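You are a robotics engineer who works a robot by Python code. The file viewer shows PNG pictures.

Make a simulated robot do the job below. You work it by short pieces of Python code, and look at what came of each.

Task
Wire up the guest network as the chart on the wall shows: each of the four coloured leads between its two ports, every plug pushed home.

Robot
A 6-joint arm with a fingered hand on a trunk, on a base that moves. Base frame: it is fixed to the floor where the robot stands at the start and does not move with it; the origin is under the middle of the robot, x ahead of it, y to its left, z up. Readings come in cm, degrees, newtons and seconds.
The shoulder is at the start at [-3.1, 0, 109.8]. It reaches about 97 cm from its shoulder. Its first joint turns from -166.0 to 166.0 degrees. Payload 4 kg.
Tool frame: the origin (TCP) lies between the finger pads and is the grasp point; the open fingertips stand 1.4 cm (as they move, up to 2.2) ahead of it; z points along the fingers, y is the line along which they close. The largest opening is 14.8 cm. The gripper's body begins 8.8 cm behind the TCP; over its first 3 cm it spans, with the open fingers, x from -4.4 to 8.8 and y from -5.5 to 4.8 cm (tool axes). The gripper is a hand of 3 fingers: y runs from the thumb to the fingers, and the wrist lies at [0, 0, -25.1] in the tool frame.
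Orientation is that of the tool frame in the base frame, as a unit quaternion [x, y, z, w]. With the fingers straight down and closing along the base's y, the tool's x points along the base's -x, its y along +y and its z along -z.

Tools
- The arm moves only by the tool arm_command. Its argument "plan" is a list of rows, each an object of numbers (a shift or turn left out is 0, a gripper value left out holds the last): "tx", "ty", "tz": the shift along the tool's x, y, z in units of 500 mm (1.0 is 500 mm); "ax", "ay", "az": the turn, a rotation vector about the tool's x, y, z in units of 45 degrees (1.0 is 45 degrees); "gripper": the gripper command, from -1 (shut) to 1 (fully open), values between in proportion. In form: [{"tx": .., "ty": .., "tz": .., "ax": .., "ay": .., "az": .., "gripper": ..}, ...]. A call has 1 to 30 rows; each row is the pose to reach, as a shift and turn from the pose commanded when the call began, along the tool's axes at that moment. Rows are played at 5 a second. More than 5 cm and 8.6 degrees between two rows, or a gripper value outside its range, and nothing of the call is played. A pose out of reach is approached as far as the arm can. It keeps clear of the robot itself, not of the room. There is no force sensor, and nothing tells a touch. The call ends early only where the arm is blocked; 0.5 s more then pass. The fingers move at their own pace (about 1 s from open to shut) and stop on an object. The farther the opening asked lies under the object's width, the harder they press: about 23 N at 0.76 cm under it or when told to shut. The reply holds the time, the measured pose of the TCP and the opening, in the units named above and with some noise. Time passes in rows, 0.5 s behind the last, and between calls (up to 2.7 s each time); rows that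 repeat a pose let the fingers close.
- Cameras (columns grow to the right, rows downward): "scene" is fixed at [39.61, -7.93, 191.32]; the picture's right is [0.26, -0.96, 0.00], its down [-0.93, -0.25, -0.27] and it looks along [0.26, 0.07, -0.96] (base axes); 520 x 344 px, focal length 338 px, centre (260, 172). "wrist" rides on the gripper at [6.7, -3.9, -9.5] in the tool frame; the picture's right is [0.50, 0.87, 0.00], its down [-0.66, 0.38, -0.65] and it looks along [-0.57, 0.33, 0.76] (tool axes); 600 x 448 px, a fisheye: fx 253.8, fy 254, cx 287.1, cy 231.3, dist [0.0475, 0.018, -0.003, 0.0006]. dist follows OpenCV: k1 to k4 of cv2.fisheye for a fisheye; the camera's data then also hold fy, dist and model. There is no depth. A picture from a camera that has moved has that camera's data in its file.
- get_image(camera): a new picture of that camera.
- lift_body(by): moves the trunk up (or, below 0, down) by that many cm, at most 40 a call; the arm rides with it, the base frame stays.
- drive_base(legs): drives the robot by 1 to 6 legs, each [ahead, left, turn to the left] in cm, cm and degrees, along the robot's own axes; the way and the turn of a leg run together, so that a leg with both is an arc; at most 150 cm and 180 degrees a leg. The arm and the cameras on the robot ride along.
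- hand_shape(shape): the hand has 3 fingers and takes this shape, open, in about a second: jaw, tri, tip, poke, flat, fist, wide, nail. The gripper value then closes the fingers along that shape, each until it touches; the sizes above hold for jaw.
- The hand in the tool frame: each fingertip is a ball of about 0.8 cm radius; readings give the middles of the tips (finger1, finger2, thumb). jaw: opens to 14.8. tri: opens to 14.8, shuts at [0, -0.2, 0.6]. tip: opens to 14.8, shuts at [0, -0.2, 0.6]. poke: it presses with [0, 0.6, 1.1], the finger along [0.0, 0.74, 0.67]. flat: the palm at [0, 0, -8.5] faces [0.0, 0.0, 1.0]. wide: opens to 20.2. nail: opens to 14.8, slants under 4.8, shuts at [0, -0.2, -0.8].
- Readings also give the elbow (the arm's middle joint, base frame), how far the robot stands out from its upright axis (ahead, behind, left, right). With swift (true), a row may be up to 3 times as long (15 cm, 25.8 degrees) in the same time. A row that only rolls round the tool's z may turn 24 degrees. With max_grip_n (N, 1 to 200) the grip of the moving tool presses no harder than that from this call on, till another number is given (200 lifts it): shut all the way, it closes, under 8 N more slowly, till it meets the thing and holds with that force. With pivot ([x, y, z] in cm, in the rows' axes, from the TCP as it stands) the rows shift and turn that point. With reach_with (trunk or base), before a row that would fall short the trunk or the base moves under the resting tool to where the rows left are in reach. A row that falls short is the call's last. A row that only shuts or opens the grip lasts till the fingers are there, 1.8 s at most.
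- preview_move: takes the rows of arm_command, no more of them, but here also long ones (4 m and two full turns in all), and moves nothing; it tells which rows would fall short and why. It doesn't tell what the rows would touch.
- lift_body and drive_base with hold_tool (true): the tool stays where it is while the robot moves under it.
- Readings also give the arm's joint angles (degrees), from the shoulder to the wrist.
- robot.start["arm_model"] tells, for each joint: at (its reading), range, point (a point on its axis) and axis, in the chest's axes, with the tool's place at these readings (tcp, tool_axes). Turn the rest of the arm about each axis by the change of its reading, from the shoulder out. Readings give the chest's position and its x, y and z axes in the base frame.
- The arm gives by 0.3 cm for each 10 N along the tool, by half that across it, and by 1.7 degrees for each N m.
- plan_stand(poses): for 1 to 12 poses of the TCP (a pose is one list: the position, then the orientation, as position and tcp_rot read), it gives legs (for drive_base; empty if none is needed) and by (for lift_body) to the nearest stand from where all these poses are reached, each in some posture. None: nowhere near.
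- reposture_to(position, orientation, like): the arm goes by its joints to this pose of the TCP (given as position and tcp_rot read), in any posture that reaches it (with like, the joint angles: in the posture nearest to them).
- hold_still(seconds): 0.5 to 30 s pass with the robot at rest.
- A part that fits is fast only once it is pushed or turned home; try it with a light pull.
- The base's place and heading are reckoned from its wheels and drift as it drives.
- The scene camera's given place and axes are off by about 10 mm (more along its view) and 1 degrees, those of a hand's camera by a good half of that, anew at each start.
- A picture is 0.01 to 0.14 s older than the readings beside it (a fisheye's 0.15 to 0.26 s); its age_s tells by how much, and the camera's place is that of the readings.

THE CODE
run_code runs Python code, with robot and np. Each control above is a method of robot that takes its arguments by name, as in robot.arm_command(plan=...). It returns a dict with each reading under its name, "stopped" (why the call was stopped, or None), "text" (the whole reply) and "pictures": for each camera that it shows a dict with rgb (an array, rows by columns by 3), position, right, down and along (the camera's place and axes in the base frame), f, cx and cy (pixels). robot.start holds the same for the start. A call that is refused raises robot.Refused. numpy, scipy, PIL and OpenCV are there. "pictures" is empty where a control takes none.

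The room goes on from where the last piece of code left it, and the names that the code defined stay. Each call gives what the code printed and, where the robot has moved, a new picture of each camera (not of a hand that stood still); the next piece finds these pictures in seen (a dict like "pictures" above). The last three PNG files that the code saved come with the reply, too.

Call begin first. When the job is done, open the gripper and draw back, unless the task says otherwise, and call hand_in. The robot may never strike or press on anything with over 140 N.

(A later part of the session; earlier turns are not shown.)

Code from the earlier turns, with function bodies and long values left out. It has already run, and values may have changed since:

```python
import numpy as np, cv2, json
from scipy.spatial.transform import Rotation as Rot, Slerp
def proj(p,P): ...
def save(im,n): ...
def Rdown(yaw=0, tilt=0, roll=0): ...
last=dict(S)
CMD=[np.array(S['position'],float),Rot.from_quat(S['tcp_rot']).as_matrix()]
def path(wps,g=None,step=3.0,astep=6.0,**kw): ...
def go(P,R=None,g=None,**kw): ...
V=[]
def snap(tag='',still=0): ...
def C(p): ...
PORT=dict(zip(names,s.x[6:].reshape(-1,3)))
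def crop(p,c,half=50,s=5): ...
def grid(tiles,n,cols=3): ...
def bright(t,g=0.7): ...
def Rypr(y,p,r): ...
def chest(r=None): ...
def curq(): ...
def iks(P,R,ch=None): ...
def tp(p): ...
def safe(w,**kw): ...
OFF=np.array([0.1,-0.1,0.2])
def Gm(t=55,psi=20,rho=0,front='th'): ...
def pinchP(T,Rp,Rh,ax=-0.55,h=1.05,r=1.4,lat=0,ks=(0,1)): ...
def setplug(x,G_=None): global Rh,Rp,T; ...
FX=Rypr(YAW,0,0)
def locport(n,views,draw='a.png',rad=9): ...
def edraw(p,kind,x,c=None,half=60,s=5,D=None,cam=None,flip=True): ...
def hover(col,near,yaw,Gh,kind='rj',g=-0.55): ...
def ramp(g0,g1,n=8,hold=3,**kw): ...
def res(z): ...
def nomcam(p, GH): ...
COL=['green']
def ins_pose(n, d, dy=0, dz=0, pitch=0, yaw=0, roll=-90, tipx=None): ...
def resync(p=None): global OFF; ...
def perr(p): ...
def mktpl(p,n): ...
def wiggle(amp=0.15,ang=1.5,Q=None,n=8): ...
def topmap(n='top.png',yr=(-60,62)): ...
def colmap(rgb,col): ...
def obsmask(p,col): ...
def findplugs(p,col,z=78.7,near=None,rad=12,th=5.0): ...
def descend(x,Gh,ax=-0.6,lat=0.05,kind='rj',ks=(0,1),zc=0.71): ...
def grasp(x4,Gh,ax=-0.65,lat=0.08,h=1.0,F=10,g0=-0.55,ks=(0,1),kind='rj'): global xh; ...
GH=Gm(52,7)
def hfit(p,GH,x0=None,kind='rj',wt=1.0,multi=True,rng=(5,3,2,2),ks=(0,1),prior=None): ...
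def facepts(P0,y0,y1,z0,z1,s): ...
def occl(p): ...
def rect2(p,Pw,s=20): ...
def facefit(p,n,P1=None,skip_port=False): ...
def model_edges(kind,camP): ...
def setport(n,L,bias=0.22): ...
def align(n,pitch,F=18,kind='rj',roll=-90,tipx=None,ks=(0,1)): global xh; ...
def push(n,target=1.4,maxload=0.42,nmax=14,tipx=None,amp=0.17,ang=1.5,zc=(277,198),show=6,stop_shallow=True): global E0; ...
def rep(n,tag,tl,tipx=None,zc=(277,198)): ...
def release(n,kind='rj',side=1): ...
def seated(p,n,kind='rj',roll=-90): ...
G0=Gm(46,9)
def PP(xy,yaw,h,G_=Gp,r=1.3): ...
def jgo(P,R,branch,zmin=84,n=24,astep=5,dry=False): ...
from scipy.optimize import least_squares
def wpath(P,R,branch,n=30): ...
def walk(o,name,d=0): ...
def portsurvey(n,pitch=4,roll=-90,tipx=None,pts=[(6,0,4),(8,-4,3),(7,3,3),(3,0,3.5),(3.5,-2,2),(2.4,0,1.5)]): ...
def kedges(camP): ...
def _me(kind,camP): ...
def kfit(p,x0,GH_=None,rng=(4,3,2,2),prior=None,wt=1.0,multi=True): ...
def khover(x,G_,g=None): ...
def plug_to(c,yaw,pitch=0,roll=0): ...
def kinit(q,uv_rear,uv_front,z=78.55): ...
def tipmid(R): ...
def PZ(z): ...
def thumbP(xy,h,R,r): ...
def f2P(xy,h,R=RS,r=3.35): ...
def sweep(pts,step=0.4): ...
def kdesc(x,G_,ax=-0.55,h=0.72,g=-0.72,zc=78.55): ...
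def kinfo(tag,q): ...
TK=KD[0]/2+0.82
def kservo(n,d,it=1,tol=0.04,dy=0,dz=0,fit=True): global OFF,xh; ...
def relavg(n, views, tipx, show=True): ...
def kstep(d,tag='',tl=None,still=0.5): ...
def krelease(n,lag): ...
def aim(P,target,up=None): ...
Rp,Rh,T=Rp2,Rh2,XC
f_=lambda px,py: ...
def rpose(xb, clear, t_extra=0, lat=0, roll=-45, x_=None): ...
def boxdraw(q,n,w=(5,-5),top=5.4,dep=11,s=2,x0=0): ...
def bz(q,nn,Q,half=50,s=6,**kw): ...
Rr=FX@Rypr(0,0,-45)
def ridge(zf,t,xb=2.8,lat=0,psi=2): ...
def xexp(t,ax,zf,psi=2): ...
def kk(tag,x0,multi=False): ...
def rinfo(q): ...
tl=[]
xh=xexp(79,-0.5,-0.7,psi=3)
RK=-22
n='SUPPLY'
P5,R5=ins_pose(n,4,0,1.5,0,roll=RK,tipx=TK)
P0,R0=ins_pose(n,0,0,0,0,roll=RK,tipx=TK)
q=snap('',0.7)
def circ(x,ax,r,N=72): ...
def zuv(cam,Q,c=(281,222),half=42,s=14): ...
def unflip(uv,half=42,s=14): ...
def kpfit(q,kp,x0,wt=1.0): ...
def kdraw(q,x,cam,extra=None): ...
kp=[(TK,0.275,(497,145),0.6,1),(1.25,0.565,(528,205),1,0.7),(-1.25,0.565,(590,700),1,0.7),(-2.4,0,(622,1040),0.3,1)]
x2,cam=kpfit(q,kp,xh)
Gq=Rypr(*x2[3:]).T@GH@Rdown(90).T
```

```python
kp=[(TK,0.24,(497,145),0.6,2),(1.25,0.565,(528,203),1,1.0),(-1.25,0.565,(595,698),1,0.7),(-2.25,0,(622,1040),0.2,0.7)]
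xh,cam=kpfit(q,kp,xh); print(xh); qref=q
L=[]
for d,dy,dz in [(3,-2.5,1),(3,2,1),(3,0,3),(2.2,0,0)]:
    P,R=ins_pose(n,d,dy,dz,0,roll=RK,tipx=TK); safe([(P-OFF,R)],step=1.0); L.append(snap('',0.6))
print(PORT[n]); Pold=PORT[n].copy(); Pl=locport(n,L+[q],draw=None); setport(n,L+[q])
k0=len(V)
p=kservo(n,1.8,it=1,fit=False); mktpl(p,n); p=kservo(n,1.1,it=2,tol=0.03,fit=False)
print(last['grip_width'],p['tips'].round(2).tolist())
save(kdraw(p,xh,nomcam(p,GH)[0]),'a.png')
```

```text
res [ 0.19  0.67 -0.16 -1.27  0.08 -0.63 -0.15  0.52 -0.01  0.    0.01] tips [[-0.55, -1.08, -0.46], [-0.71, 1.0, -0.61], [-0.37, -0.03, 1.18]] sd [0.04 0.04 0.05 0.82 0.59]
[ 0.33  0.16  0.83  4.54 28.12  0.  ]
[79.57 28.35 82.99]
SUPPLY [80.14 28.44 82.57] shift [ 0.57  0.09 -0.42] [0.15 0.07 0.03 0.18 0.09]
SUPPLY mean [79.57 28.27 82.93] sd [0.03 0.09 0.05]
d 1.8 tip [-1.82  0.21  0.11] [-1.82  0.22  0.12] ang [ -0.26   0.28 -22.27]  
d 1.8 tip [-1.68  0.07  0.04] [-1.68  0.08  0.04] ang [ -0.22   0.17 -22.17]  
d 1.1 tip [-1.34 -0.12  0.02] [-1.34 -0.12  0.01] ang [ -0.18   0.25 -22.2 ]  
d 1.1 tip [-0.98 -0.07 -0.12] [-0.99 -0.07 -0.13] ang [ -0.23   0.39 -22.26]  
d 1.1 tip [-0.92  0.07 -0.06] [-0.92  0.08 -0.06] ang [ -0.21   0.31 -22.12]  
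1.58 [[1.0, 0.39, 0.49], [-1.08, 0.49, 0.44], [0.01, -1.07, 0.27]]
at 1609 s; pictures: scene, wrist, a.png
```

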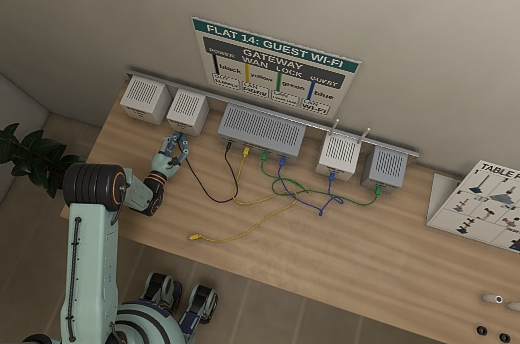

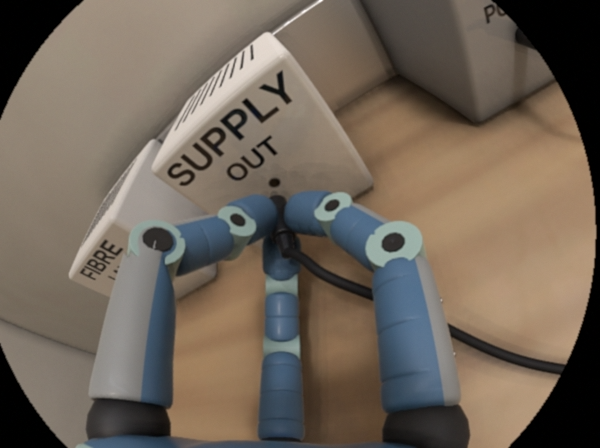

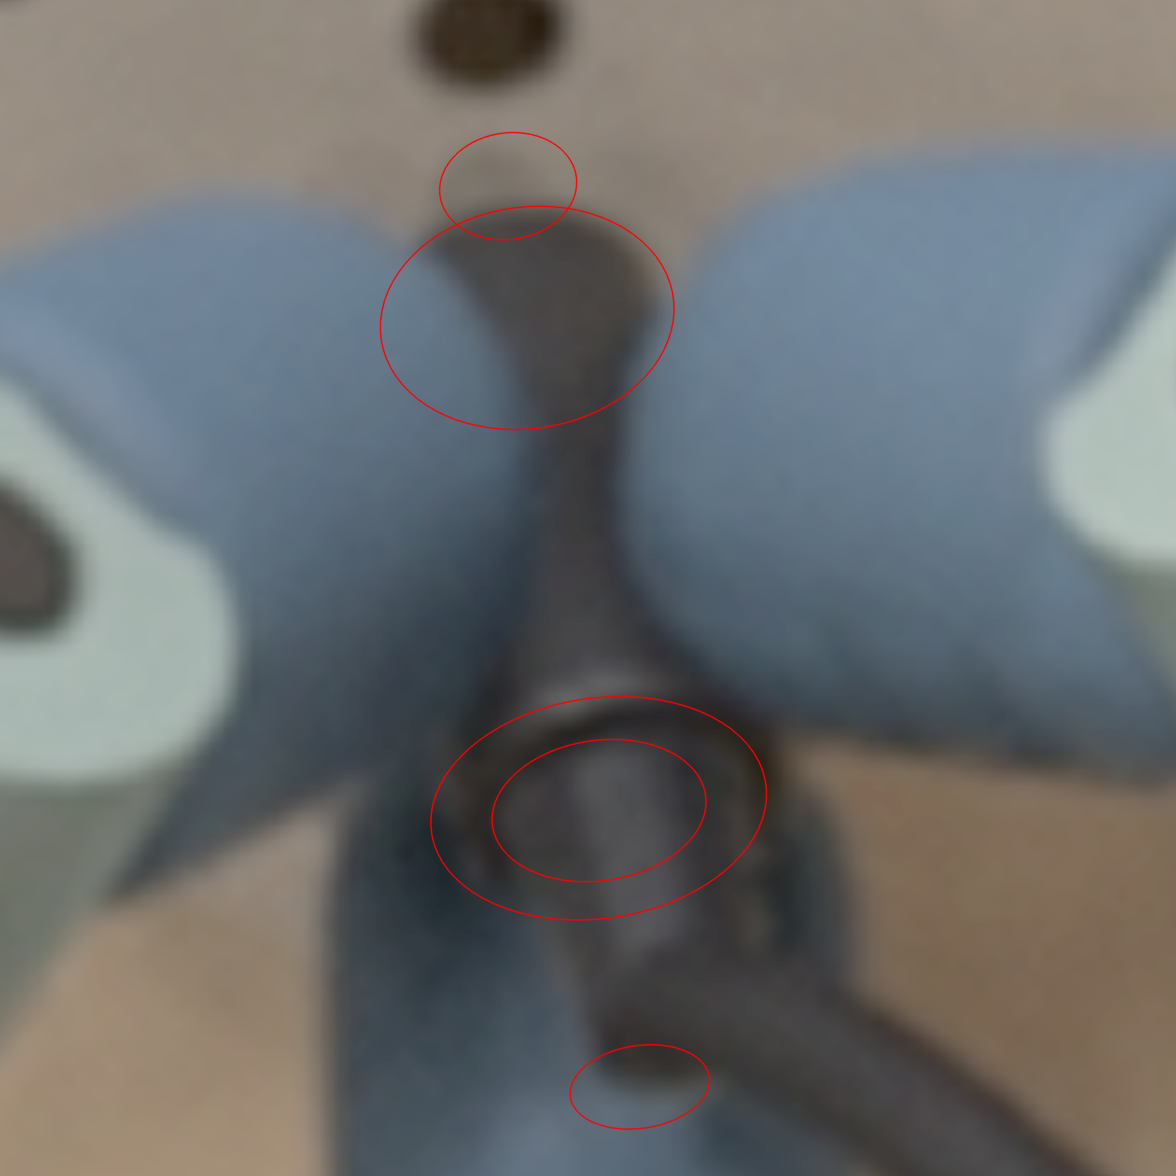

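```python
kp=[(TK,0.24,(495,150),0.6,2),(1.25,0.565,(530,208),1,1.0),(-1.25,0.565,(612,698),1,0.7),(-2.25,0,(652,1040),0.2,0.7)]
xh,cam=kpfit(p,kp,xh); print(xh)
P,R=ins_pose(n,0.9,0,0,0,roll=RK,tipx=TK); go(P-OFF,R,step=0.3,astep=1.5)
vs=[snap('',0.5) for i in range(4)]
r,dv=relavg(n,V[k0:],TK,show=False); r,dv=relavg(n,vs,TK); print(dv,vs[-1]['tips'].round(2).tolist())
print([ (tp(v)[0]-v['cP']).round(2).tolist() for v in V[k0:]])
save(kdraw(vs[-1],xh,nomcam(p,GH)[0]),'a.png')
```

```text
res [ 0.15  0.73 -0.13 -1.35  0.06 -0.53 -0.11  0.62  0.3  -0.02 -0.28] tips [[-0.61, -1.08, -0.39], [-0.72, 0.99, -0.5], [-0.57, -0.08, 1.08]] sd [0.03 0.04 0.05 0.8  0.6 ]
[ 0.32  0.17  0.75  5.48 27.01  0.  ]
cmd [-0.69 -0.15  0.14] img [-0.79  0.03  0.09] fused [-0.79  0.03  0.09]
cmd [-0.69 -0.15  0.14] img [-0.8   0.03  0.08] fused [-0.8   0.03  0.08]
cmd [-0.69 -0.15  0.14] img [-0.8   0.03  0.08] fused [-0.8   0.03  0.08]
cmd [-0.69 -0.15  0.14] img [-0.8   0.03  0.08] fused [-0.8   0.03  0.08]
[ 0.79  0.31 -0.53] [[1.0, 0.39, 0.49], [-1.08, 0.49, 0.44], [0.03, -1.03, 0.32]]
[[0.15, 0.04, -0.18], [0.27, 0.15, -0.16], [-0.09, 0.08, -0.09], [0.03, -0.04, -0.34], [0.18, 0.15, -0.33], [0.23, -0.05, -0.09], [0.23, -0.05, -0.09], [0.23, -0.05, -0.09], [0.23, -0.05, -0.09]]
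at 1612 s; pictures: scene, wrist, a.png
```

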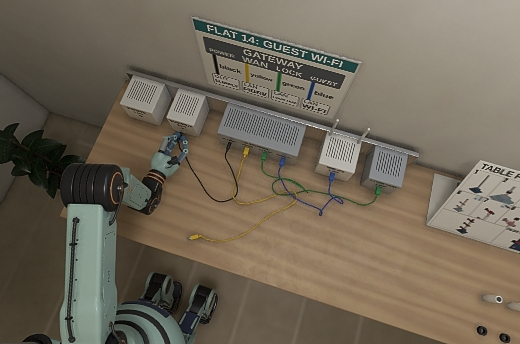

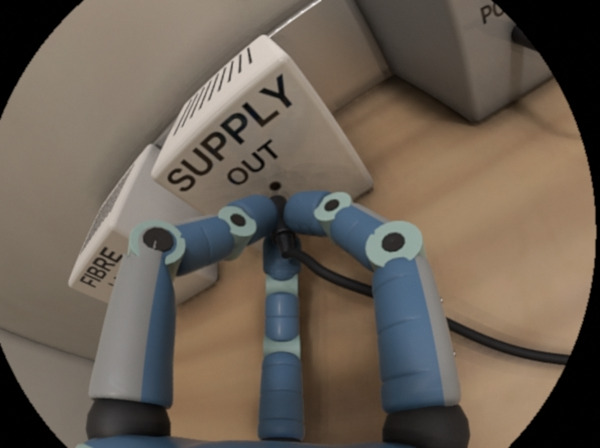

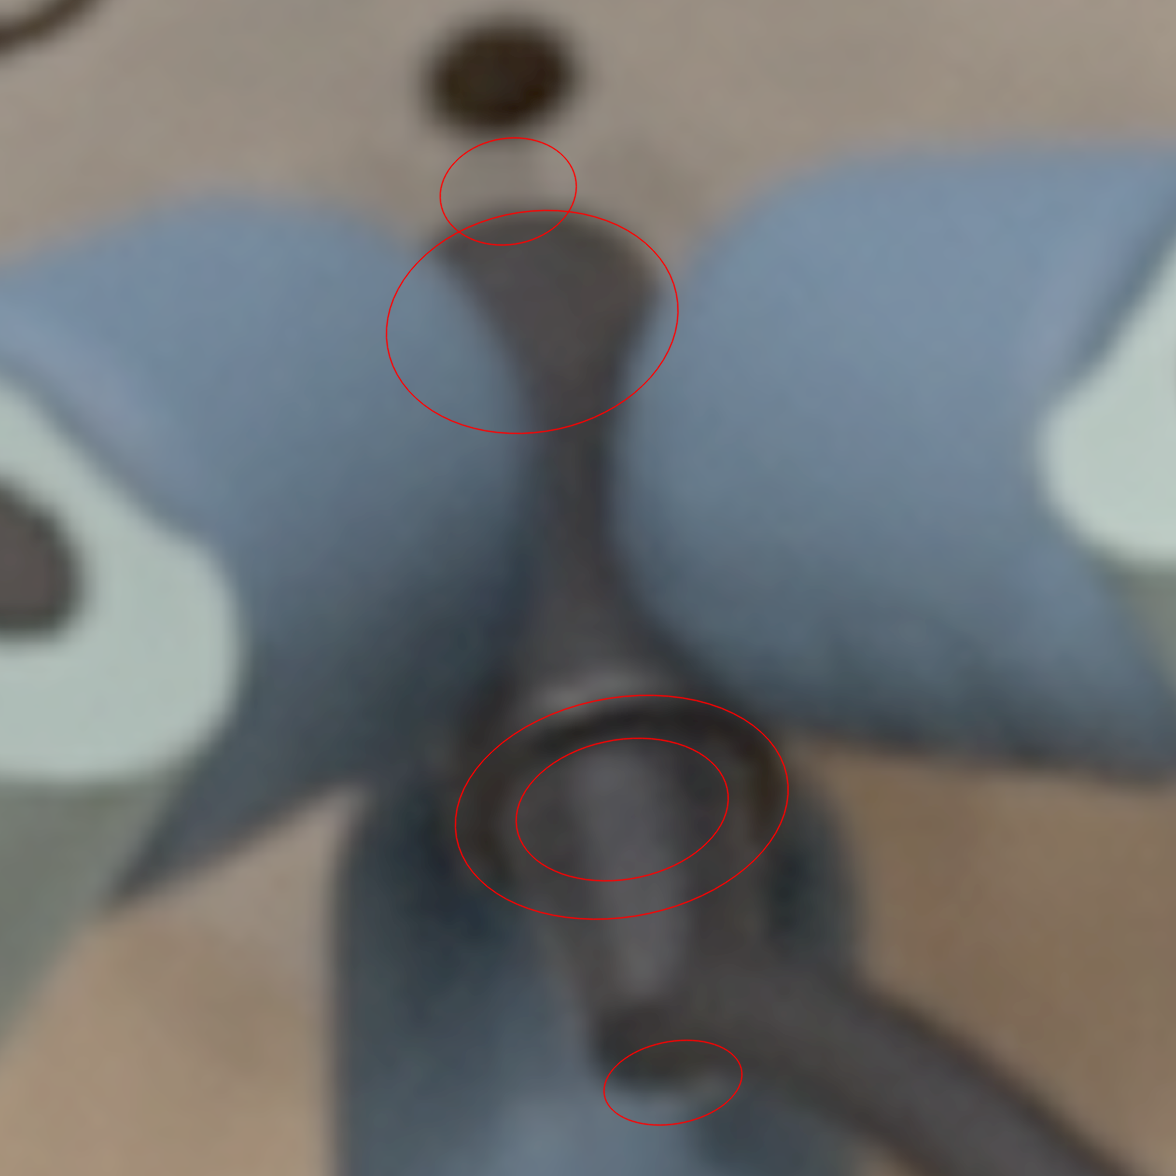

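```python
DP=np.array([0.13,0.13,-0.15]); tl=[]
r=kstep([0.4,-0.02,-0.07],'0',tl)
for k in range(1,6):
    q,rc,ri=kstep([0.16,0,0],str(k),tl)
    if (rc-ri)[0]>0.2: break
grid(tl,'a.png',3)
```

```text
0 cmd [-0.4   0.03  0.01] img [-0.43  0.06  0.03] lag side,fwd [0.04 0.01] 0.98 1.55 [[1.0, 0.39, 0.49], [-1.08, 0.49, 0.44], [0.03, -1.03, 0.32]]
1 cmd [-0.24  0.03  0.01] img [-0.24  0.01 -0.  ] lag side,fwd [-0.02 -0.02] 0.98 1.58 [[1.0, 0.39, 0.49], [-1.08, 0.49, 0.44], [0.03, -1.03, 0.32]]
2 cmd [-0.08  0.03  0.01] img [-0.11  0.04 -0.01] lag side,fwd [ 0.02 -0.03] 0.97 1.62 [[1.0, 0.39, 0.49], [-1.0, 0.58, 0.37], [0.03, -1.03, 0.32]]
3 cmd [0.08 0.03 0.01] img [-0.05  0.05 -0.  ] lag side,fwd [ 0.07 -0.07] 0.98 1.62 [[1.0, 0.39, 0.49], [-1.0, 0.58, 0.37], [0.03, -1.03, 0.32]]
4 cmd [0.24 0.03 0.01] img [0.13 0.08 0.02] lag side,fwd [ 0.09 -0.04] 0.97 1.54 [[1.0, 0.39, 0.49], [-1.0, 0.58, 0.37], [-0.02, -1.12, 0.4]]
5 cmd [0.4  0.03 0.01] img [0.13 0.03 0.08] lag side,fwd [ 0.1  -0.08] 0.97 1.54 [[1.0, 0.39, 0.49], [-1.0, 0.58, 0.37], [-0.02, -1.12, 0.4]]
at 1619 s; pictures: scene, wrist, a.png
```

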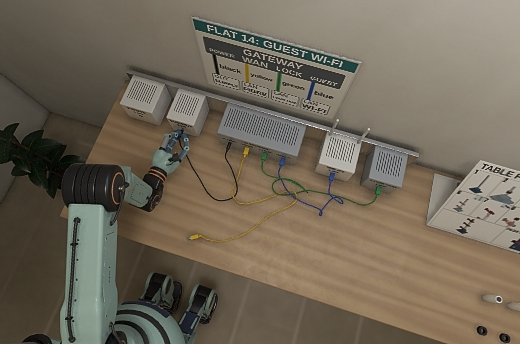

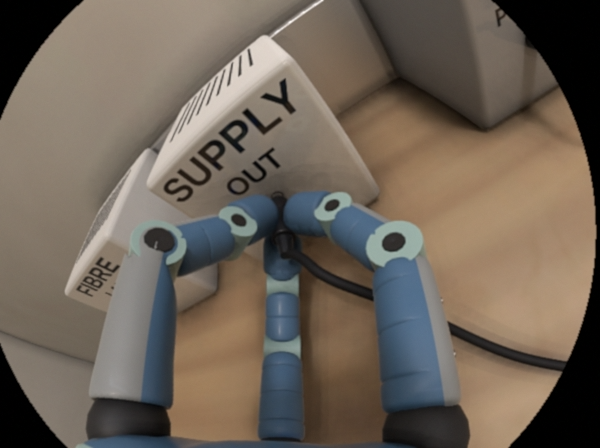

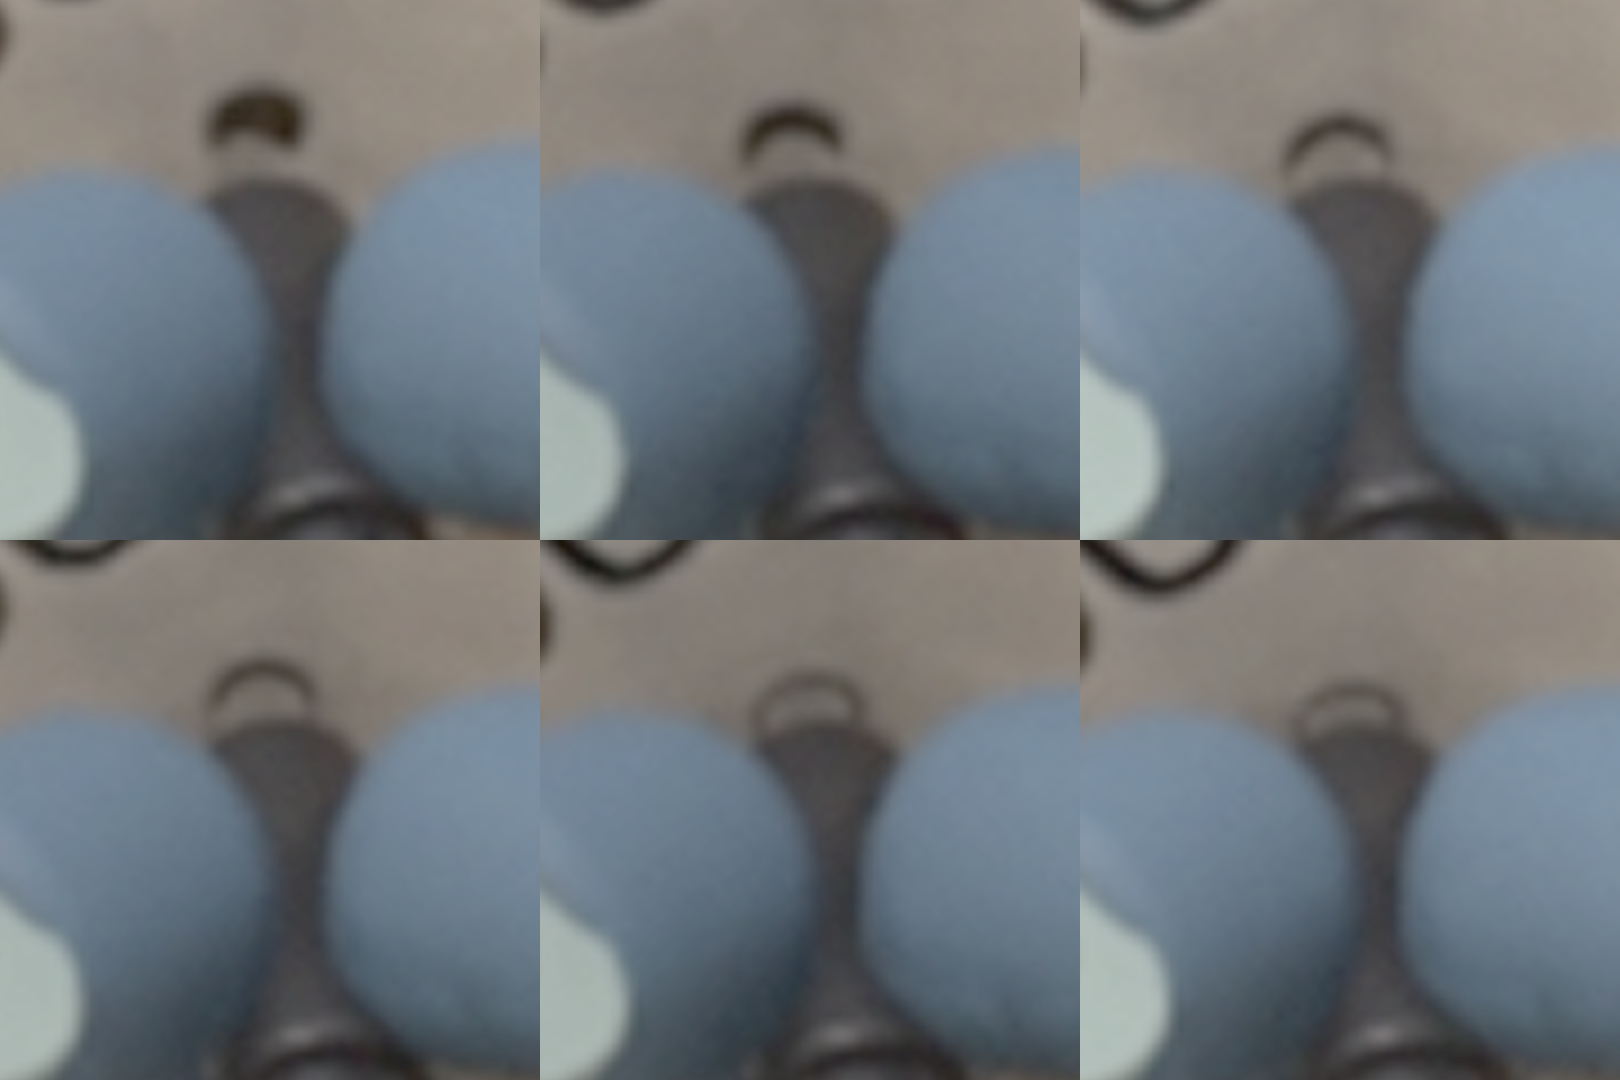

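```python
tl=[]
for k in range(6,12):
    lag=(rc-ri)[0]
    if lag>0.33: wiggle(0.08,1.0,PORT[n]+FX@np.array([0.2,0,0]))
    q,rc,ri=kstep([0.15 if lag<0.5 else 0.0,0,0],str(k)+('w' if lag>0.33 else ''),tl)
    if last['grip_width']<1.0 or ri[0]>0.95: break
grid(tl,'a.png',3)
```

```text
6 cmd [0.55 0.03 0.01] img [ 0.37  0.13 -0.01] lag side,fwd [ 0.16 -0.09] 0.97 1.54 [[1.03, 0.39, 0.27], [-1.0, 0.58, 0.37], [-0.02, -1.12, 0.4]]
7 cmd [0.7  0.03 0.01] img [0.41 0.12 0.02] lag side,fwd [ 0.2  -0.12] 0.97 1.58 [[1.03, 0.39, 0.27], [-0.99, 0.41, 0.4], [-0.02, -1.12, 0.4]]
8 cmd [0.85 0.03 0.01] img [0.42 0.12 0.02] lag side,fwd [ 0.25 -0.2 ] 0.96 1.59 [[1.03, 0.39, 0.27], [-0.99, 0.41, 0.4], [-0.01, -1.13, 0.28]]
9w cmd [1.   0.03 0.01] img [ 0.55  0.08 -0.04] lag side,fwd [ 0.22 -0.26] 0.96 1.63 [[0.95, 0.38, 0.31], [-1.0, 0.63, 0.4], [-0.01, -1.13, 0.28]]
10w cmd [1.15 0.03 0.01] img [ 0.78  0.09 -0.04] lag side,fwd [ 0.2  -0.23] 0.95 1.71 [[0.88, 0.34, 0.28], [-1.01, 0.5, 0.38], [-0.01, -1.13, 0.28]]
11w cmd [1.3  0.03 0.01] img [ 0.96  0.16 -0.04] lag side,fwd [ 0.25 -0.19] 0.93 1.57 [[1.05, 0.41, 0.34], [-1.01, 0.5, 0.38], [-0.01, -1.13, 0.28]]
at 1640 s; pictures: scene, wrist, a.png
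```

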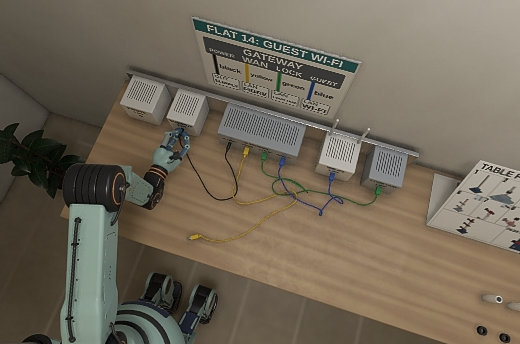

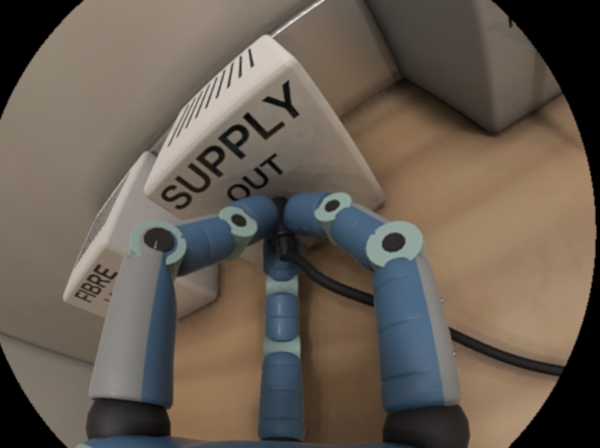

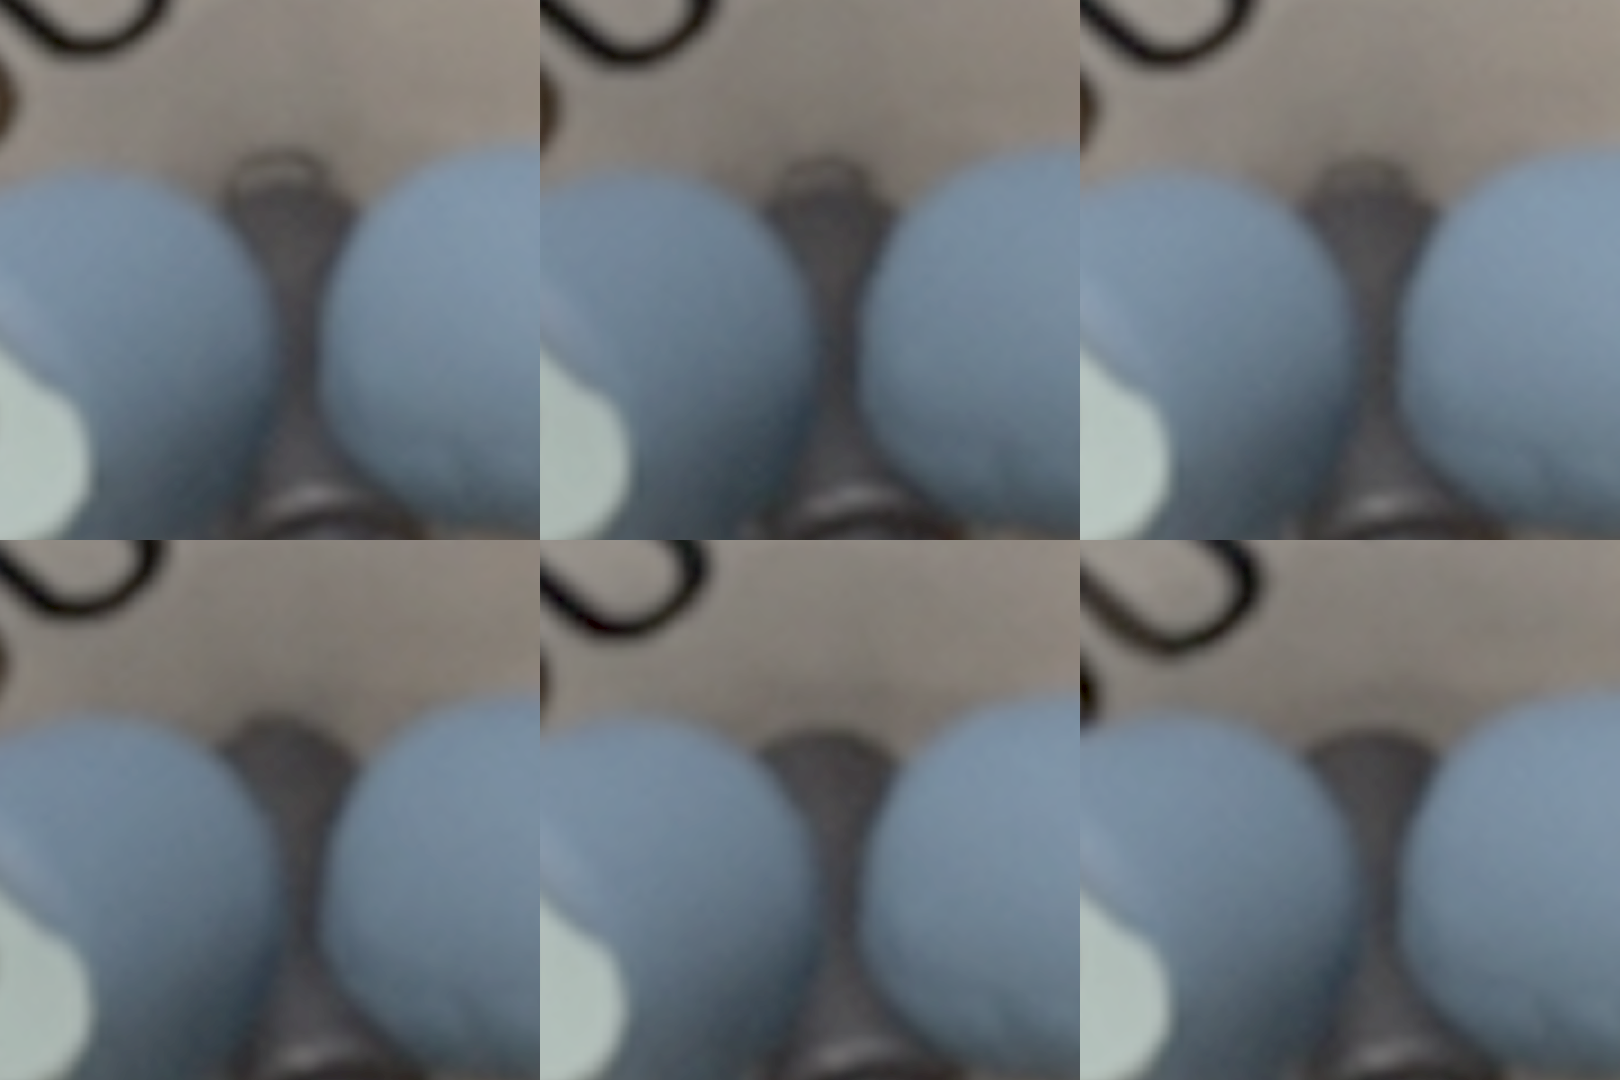

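```python
tl=[]
for k in range(12,16):
    lag=(rc-ri)[0]
    wiggle(0.08,1.0,PORT[n]+FX@np.array([0.3,0,0]))
    q,rc,ri=kstep([0.14 if lag<0.55 else 0.0,0.02,0],str(k),tl)
    if last['grip_width']<1.0: break
grid(tl,'a.png',2)
```

```text
12 cmd [1.44 0.05 0.01] img [ 0.95  0.08 -0.  ] lag side,fwd [ 0.22 -0.26] 0.92 1.6 [[1.05, 0.41, 0.34], [-1.01, 0.5, 0.38], [-0.01, -1.13, 0.28]]
13 cmd [1.58 0.07 0.01] img [1.   0.06 0.  ] lag side,fwd [ 0.22 -0.32] 0.92 1.61 [[1.05, 0.41, 0.34], [-0.99, 0.55, 0.36], [-0.01, -1.13, 0.28]]
14 cmd [1.58 0.09 0.01] img [ 1.14  0.11 -0.06] lag side,fwd [ 0.2  -0.29] 0.91 1.62 [[1.05, 0.41, 0.34], [-0.99, 0.55, 0.36], [-0.01, -1.13, 0.28]]
15 cmd [1.72 0.11 0.01] img [ 1.14  0.11 -0.03] lag side,fwd [ 0.24 -0.34] 0.91 1.6 [[1.03, 0.48, 0.31], [-0.99, 0.55, 0.36], [-0.01, -1.13, 0.28]]
at 1662 s; pictures: scene, wrist, a.png
```

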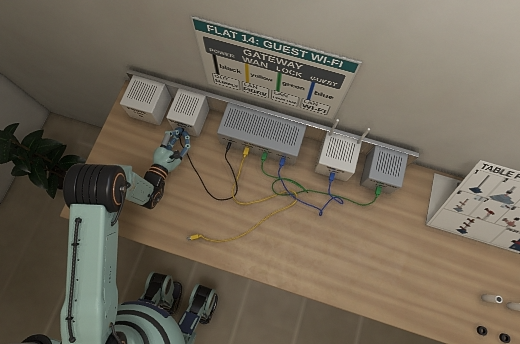

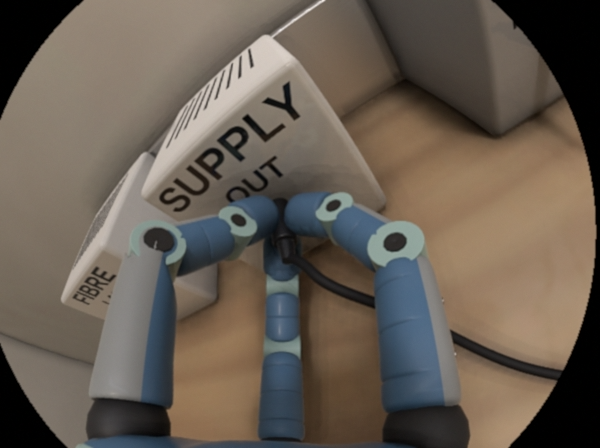

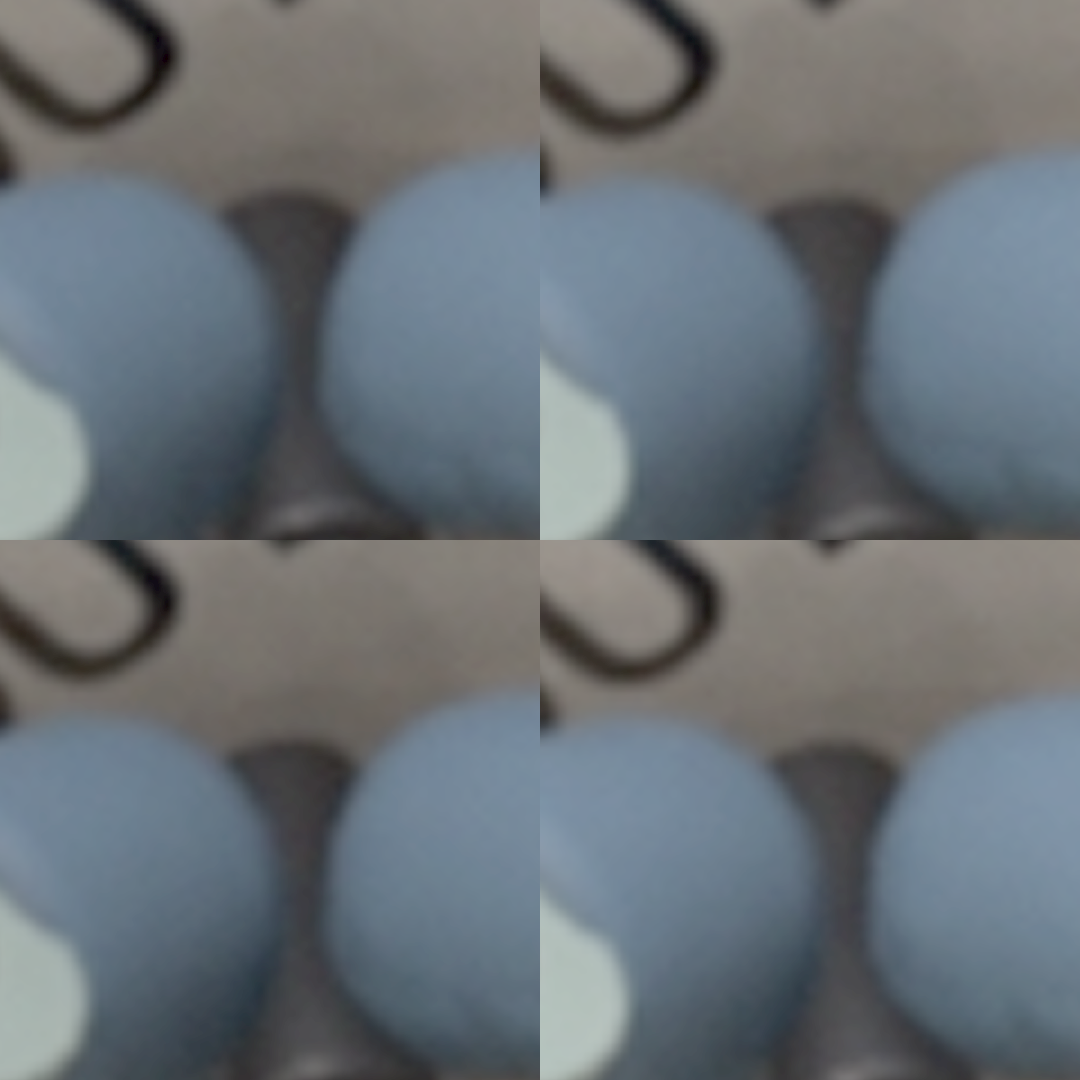

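```python
go(CMD[0]+FX@np.array([-0.5,0,0]),step=0.15)
ramp(-1,-0.6,5,hold=2,max_grip_n=200)
upv=FX@Rypr(0,0,RK)@np.array([0,0,1.])
go(CMD[0]+FX@[-1.5,0,0]+0.6*upv,step=0.3); a=snap('rel',0.5)
go(CMD[0]+FX@[-1.0,0,0]+2.0*upv,step=0.5); b=snap('rel',0.5)
P,R=ins_pose(n,2.0,1.5,2.5,0,roll=-45,tipx=TK); R=FX@Rypr(0,0,-45)@Gm(45,0)
safe([(PORT[n]+FX@[-3.5,2.5,3.5],R)],step=1,astep=4); c=snap('rel',0.6)
grid([*seated(a,n,'k',0),*seated(b,n,'k',0),*seated(c,n,'k',0)],'a.png',2)
```

```text
SUPPLY body front rel. port [0.06 0.03 0.  ] angles [-1.95 -1.    0.24] 60 0.24 0.95
SUPPLY body front rel. port [0.   0.01 0.  ] angles [-1.64  0.77  0.07] 27 0.17 0.97
SUPPLY body front rel. port [ 0.02  0.01 -0.  ] angles [-1.37 -0.61  0.05] 42 0.22 0.94
at 1673 s; pictures: scene, wrist, a.png
```

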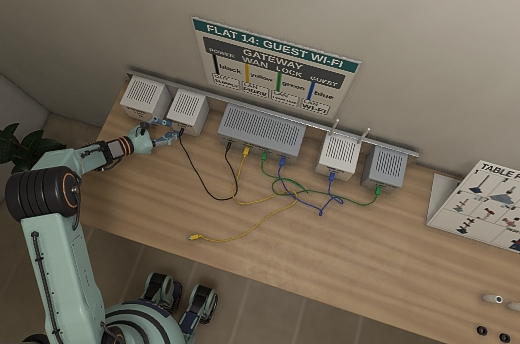

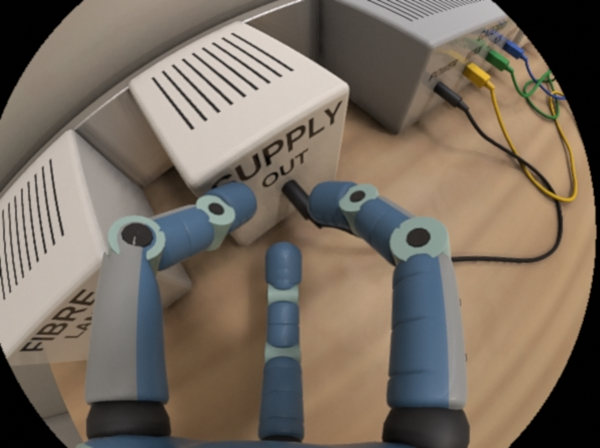

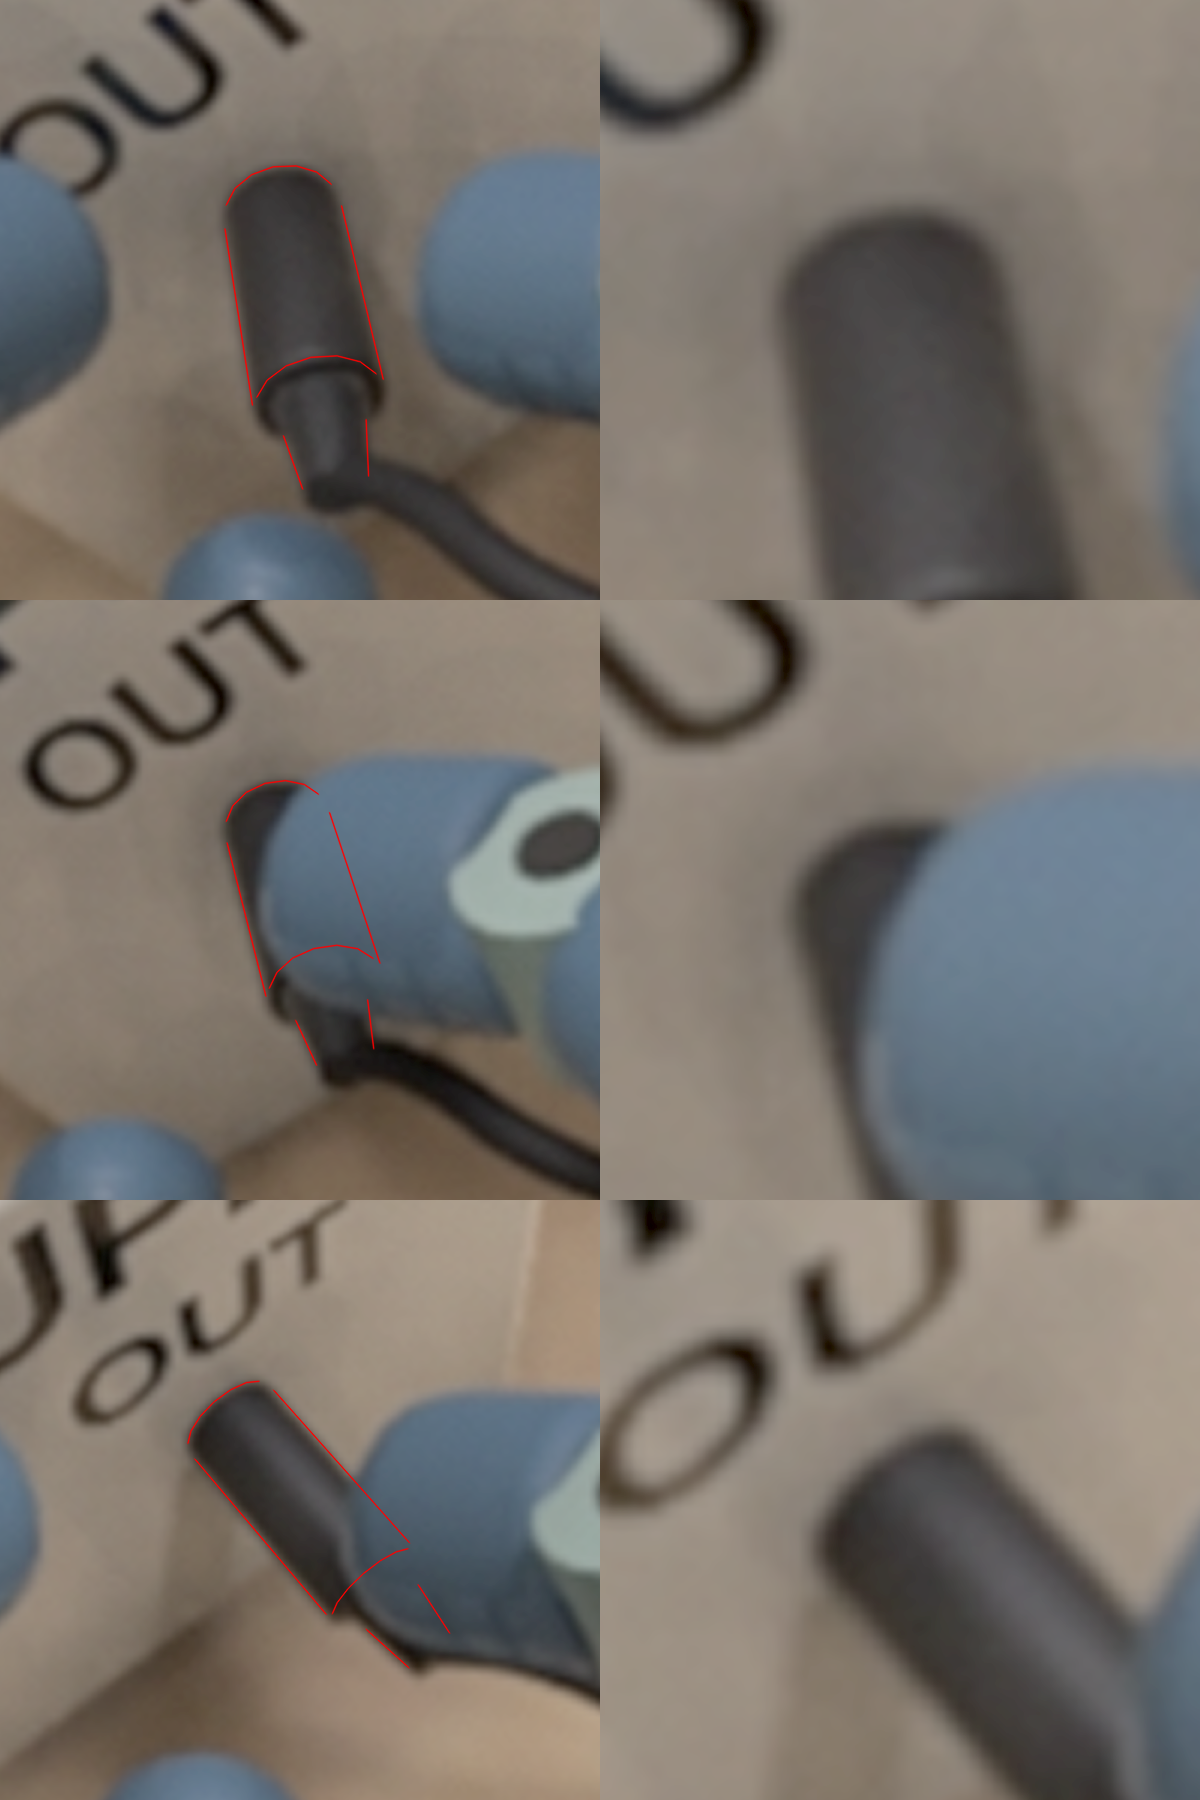

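```python
safe([(CMD[0]+[-3,0,7],CMD[1])],step=1.5)
Rv=Rypr(-15,0,-40)@Gm(40,0)
P=np.array([66,-3,92.]); print([np.round(a[0]) for a in iks(P,Rv)],curq())
safe([(P,Rv)],step=2.5,astep=5); q=snap('',0.7)
c=proj(C(q),np.array([66.5,-12,78.5])); print(c)
save(np.ascontiguousarray(bright(crop(q,c,90,7))[::-1,::-1]),'a.png')
```

```text
[array([ 11.,  28., 122.,  56., -39., 107.]), array([  11.,   28.,  122., -124.,   39.,  -73.])] [-28.8  36.9 105.6  84.  -56.   89.9]
[341.41 186.35]
at 1678 s; pictures: scene, wrist, a.png
```

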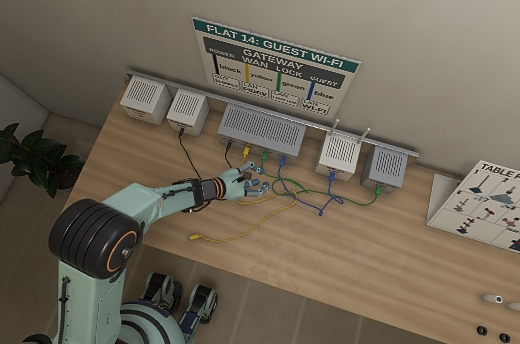

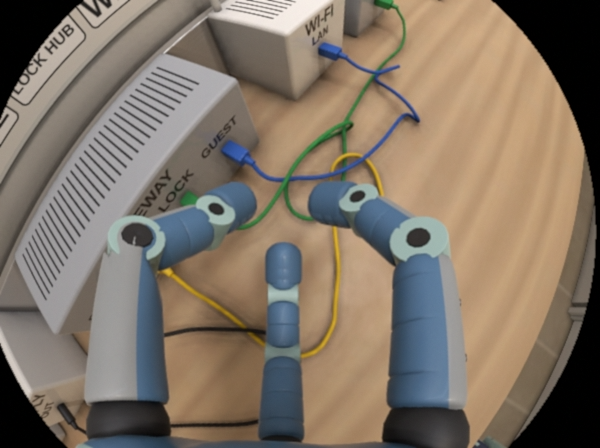

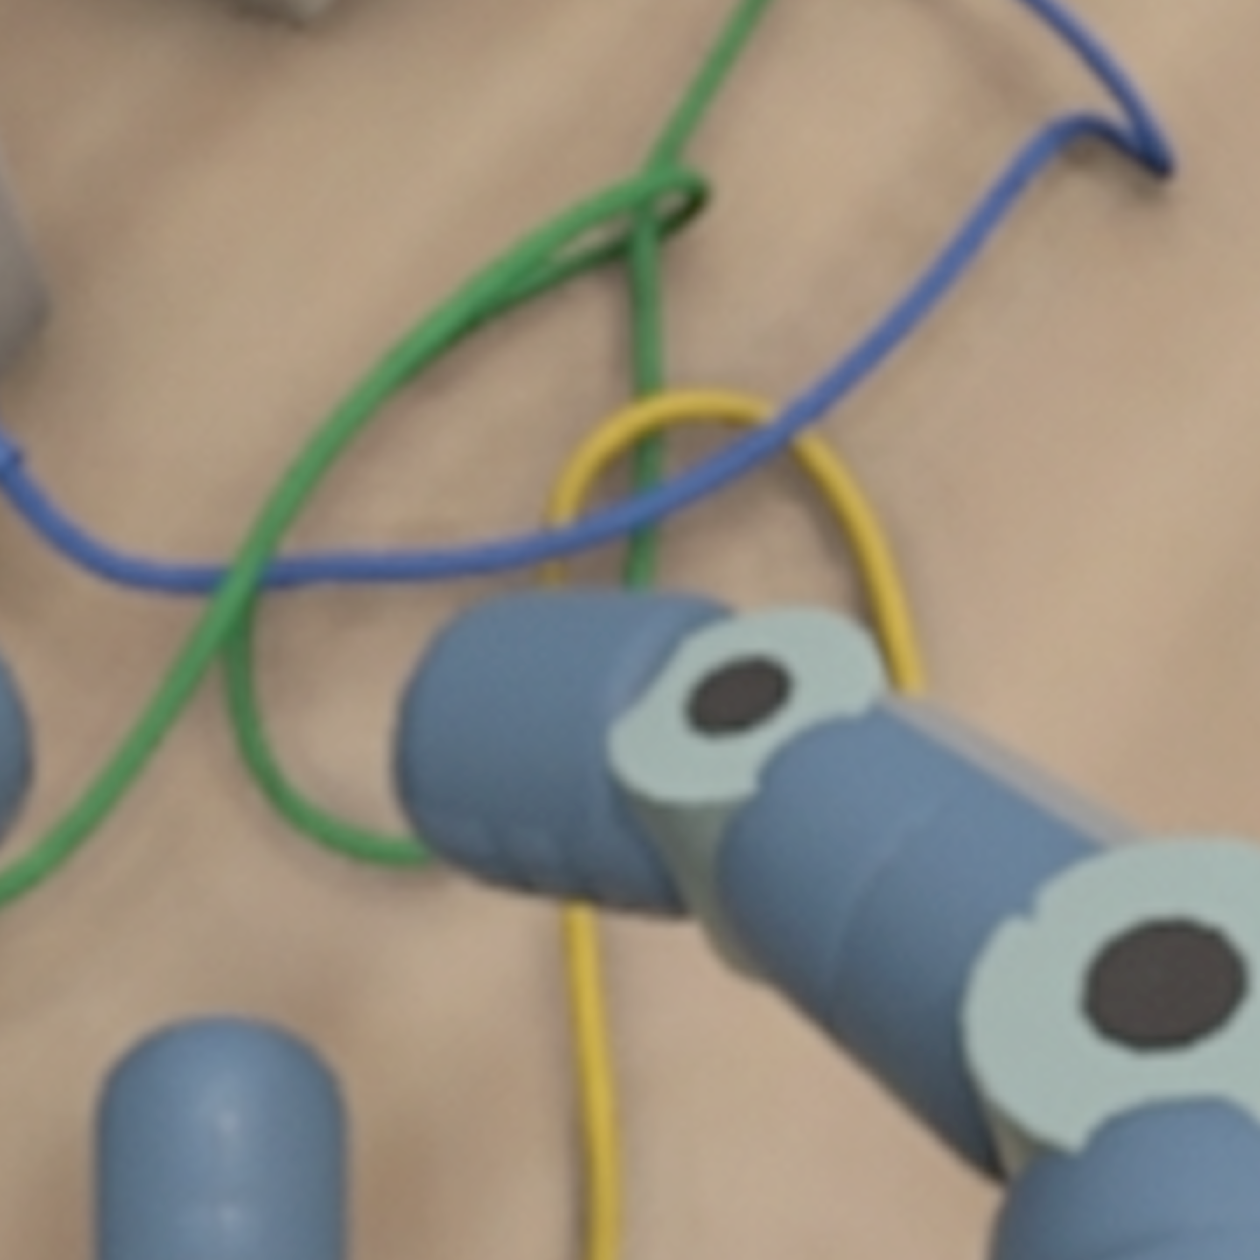

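```python
COL[0]='yellow'; n='FIBRE'
setplug([44.4,13.2,0,117],G0); P=pinchP(T,Rp,Rh,h=12,lat=-2.2,ax=-1.5)
print(P,[np.round(a[0]) for a in iks(P,Rh)],[np.round(a[0]) for a in iks(pinchP(T,Rp,Rh,h=1),Rh)],curq(),chest() if callable(chest) else '')
safe([(np.array([60,6,96.]),CMD[1])],step=2.5); print(curq())
w=wpath(P+[3,0,3],Rh,1)
print([ (np.round(p_,0).tolist(),R_[:,2].round(2).tolist()) for p_,R_ in w[::4]])
```

```text
[47.01 12.91 91.  ] [array([  26.,   34.,  104., -158.,  -78., -168.]), array([ 26.,  34., 104.,  22.,  78.,  12.])] [array([  27.,   47.,  105., -156.,  -66., -174.]), array([ 27.,  47., 105.,  24.,  66.,   6.])] [ 10.2  28.5 121.6  56.7 -38.9 106.7] (array([  9.71,  21.27, 110.37]), array([[ 0.99,  0.01,  0.15],
       [-0.01,  1.  , -0.  ],
       [-0.15,  0.  ,  0.99]]))
[ -2.7  17.5 134.3  69.4 -45.3 104.8]
range [ -1.   6.  98.  23. -41.  15.] [ 28.  34. 137.  68.  84. 102.]
[([60.0, 6.0, 96.0], [0.5, -0.6, -0.63]), ([58.0, 7.0, 96.0], [0.51, -0.42, -0.75]), ([57.0, 8.0, 95.0], [0.48, -0.23, -0.84]), ([56.0, 9.0, 95.0], [0.42, -0.04, -0.91]), ([54.0, 10.0, 95.0], [0.3, 0.15, -0.94]), ([53.0, 11.0, 95.0], [0.14, 0.34, -0.93]), ([52.0, 12.0, 94.0], [-0.08, 0.49, -0.87]), ([50.0, 13.0, 94.0], [-0.35, 0.58, -0.74])]
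at 1679 s; pictures: scene, wrist
```

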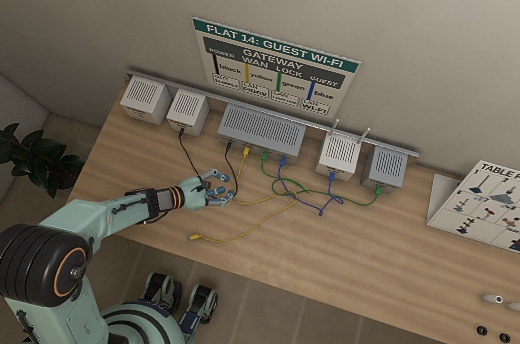

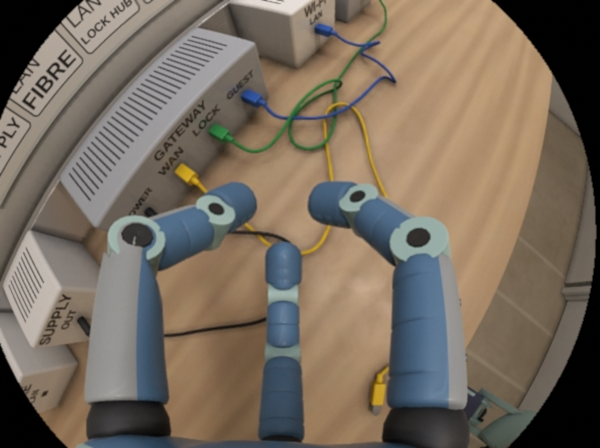

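```python
r=path(w,step=2,astep=5); print(r['stopped'],curq()); q=snap('',0.7); print(perr(q)); resync(q)
print(findplugs(q,'yellow',near=np.array([44.4,13.2,78.7])))
p,x,D=hover('yellow',[44.4,13.2],117,G0,g=-0.62); print(curq())
grid([edraw(p,'rj',x,None,60,6,D[0],flip=False)],'a.png',1)
```

```text
None [24.7 33.8 98.2 23.2 83.7 16. ]
(array([0.17, 0.42, 0.05]), array([-0.18,  0.24, -0.46]))
[]
hover [ 45.21  13.83  78.68 117.3   -2.28   1.57] {'med': 0.17, 'n': 123, 'N': 123, 'sd': array([0.05, 0.01, 0.06, 0.72, 0.98, 1.01])}
[ 26.   44.5 102.   23.7  70.5   8.7]
at 1692 s; pictures: scene, wrist, a.png
```

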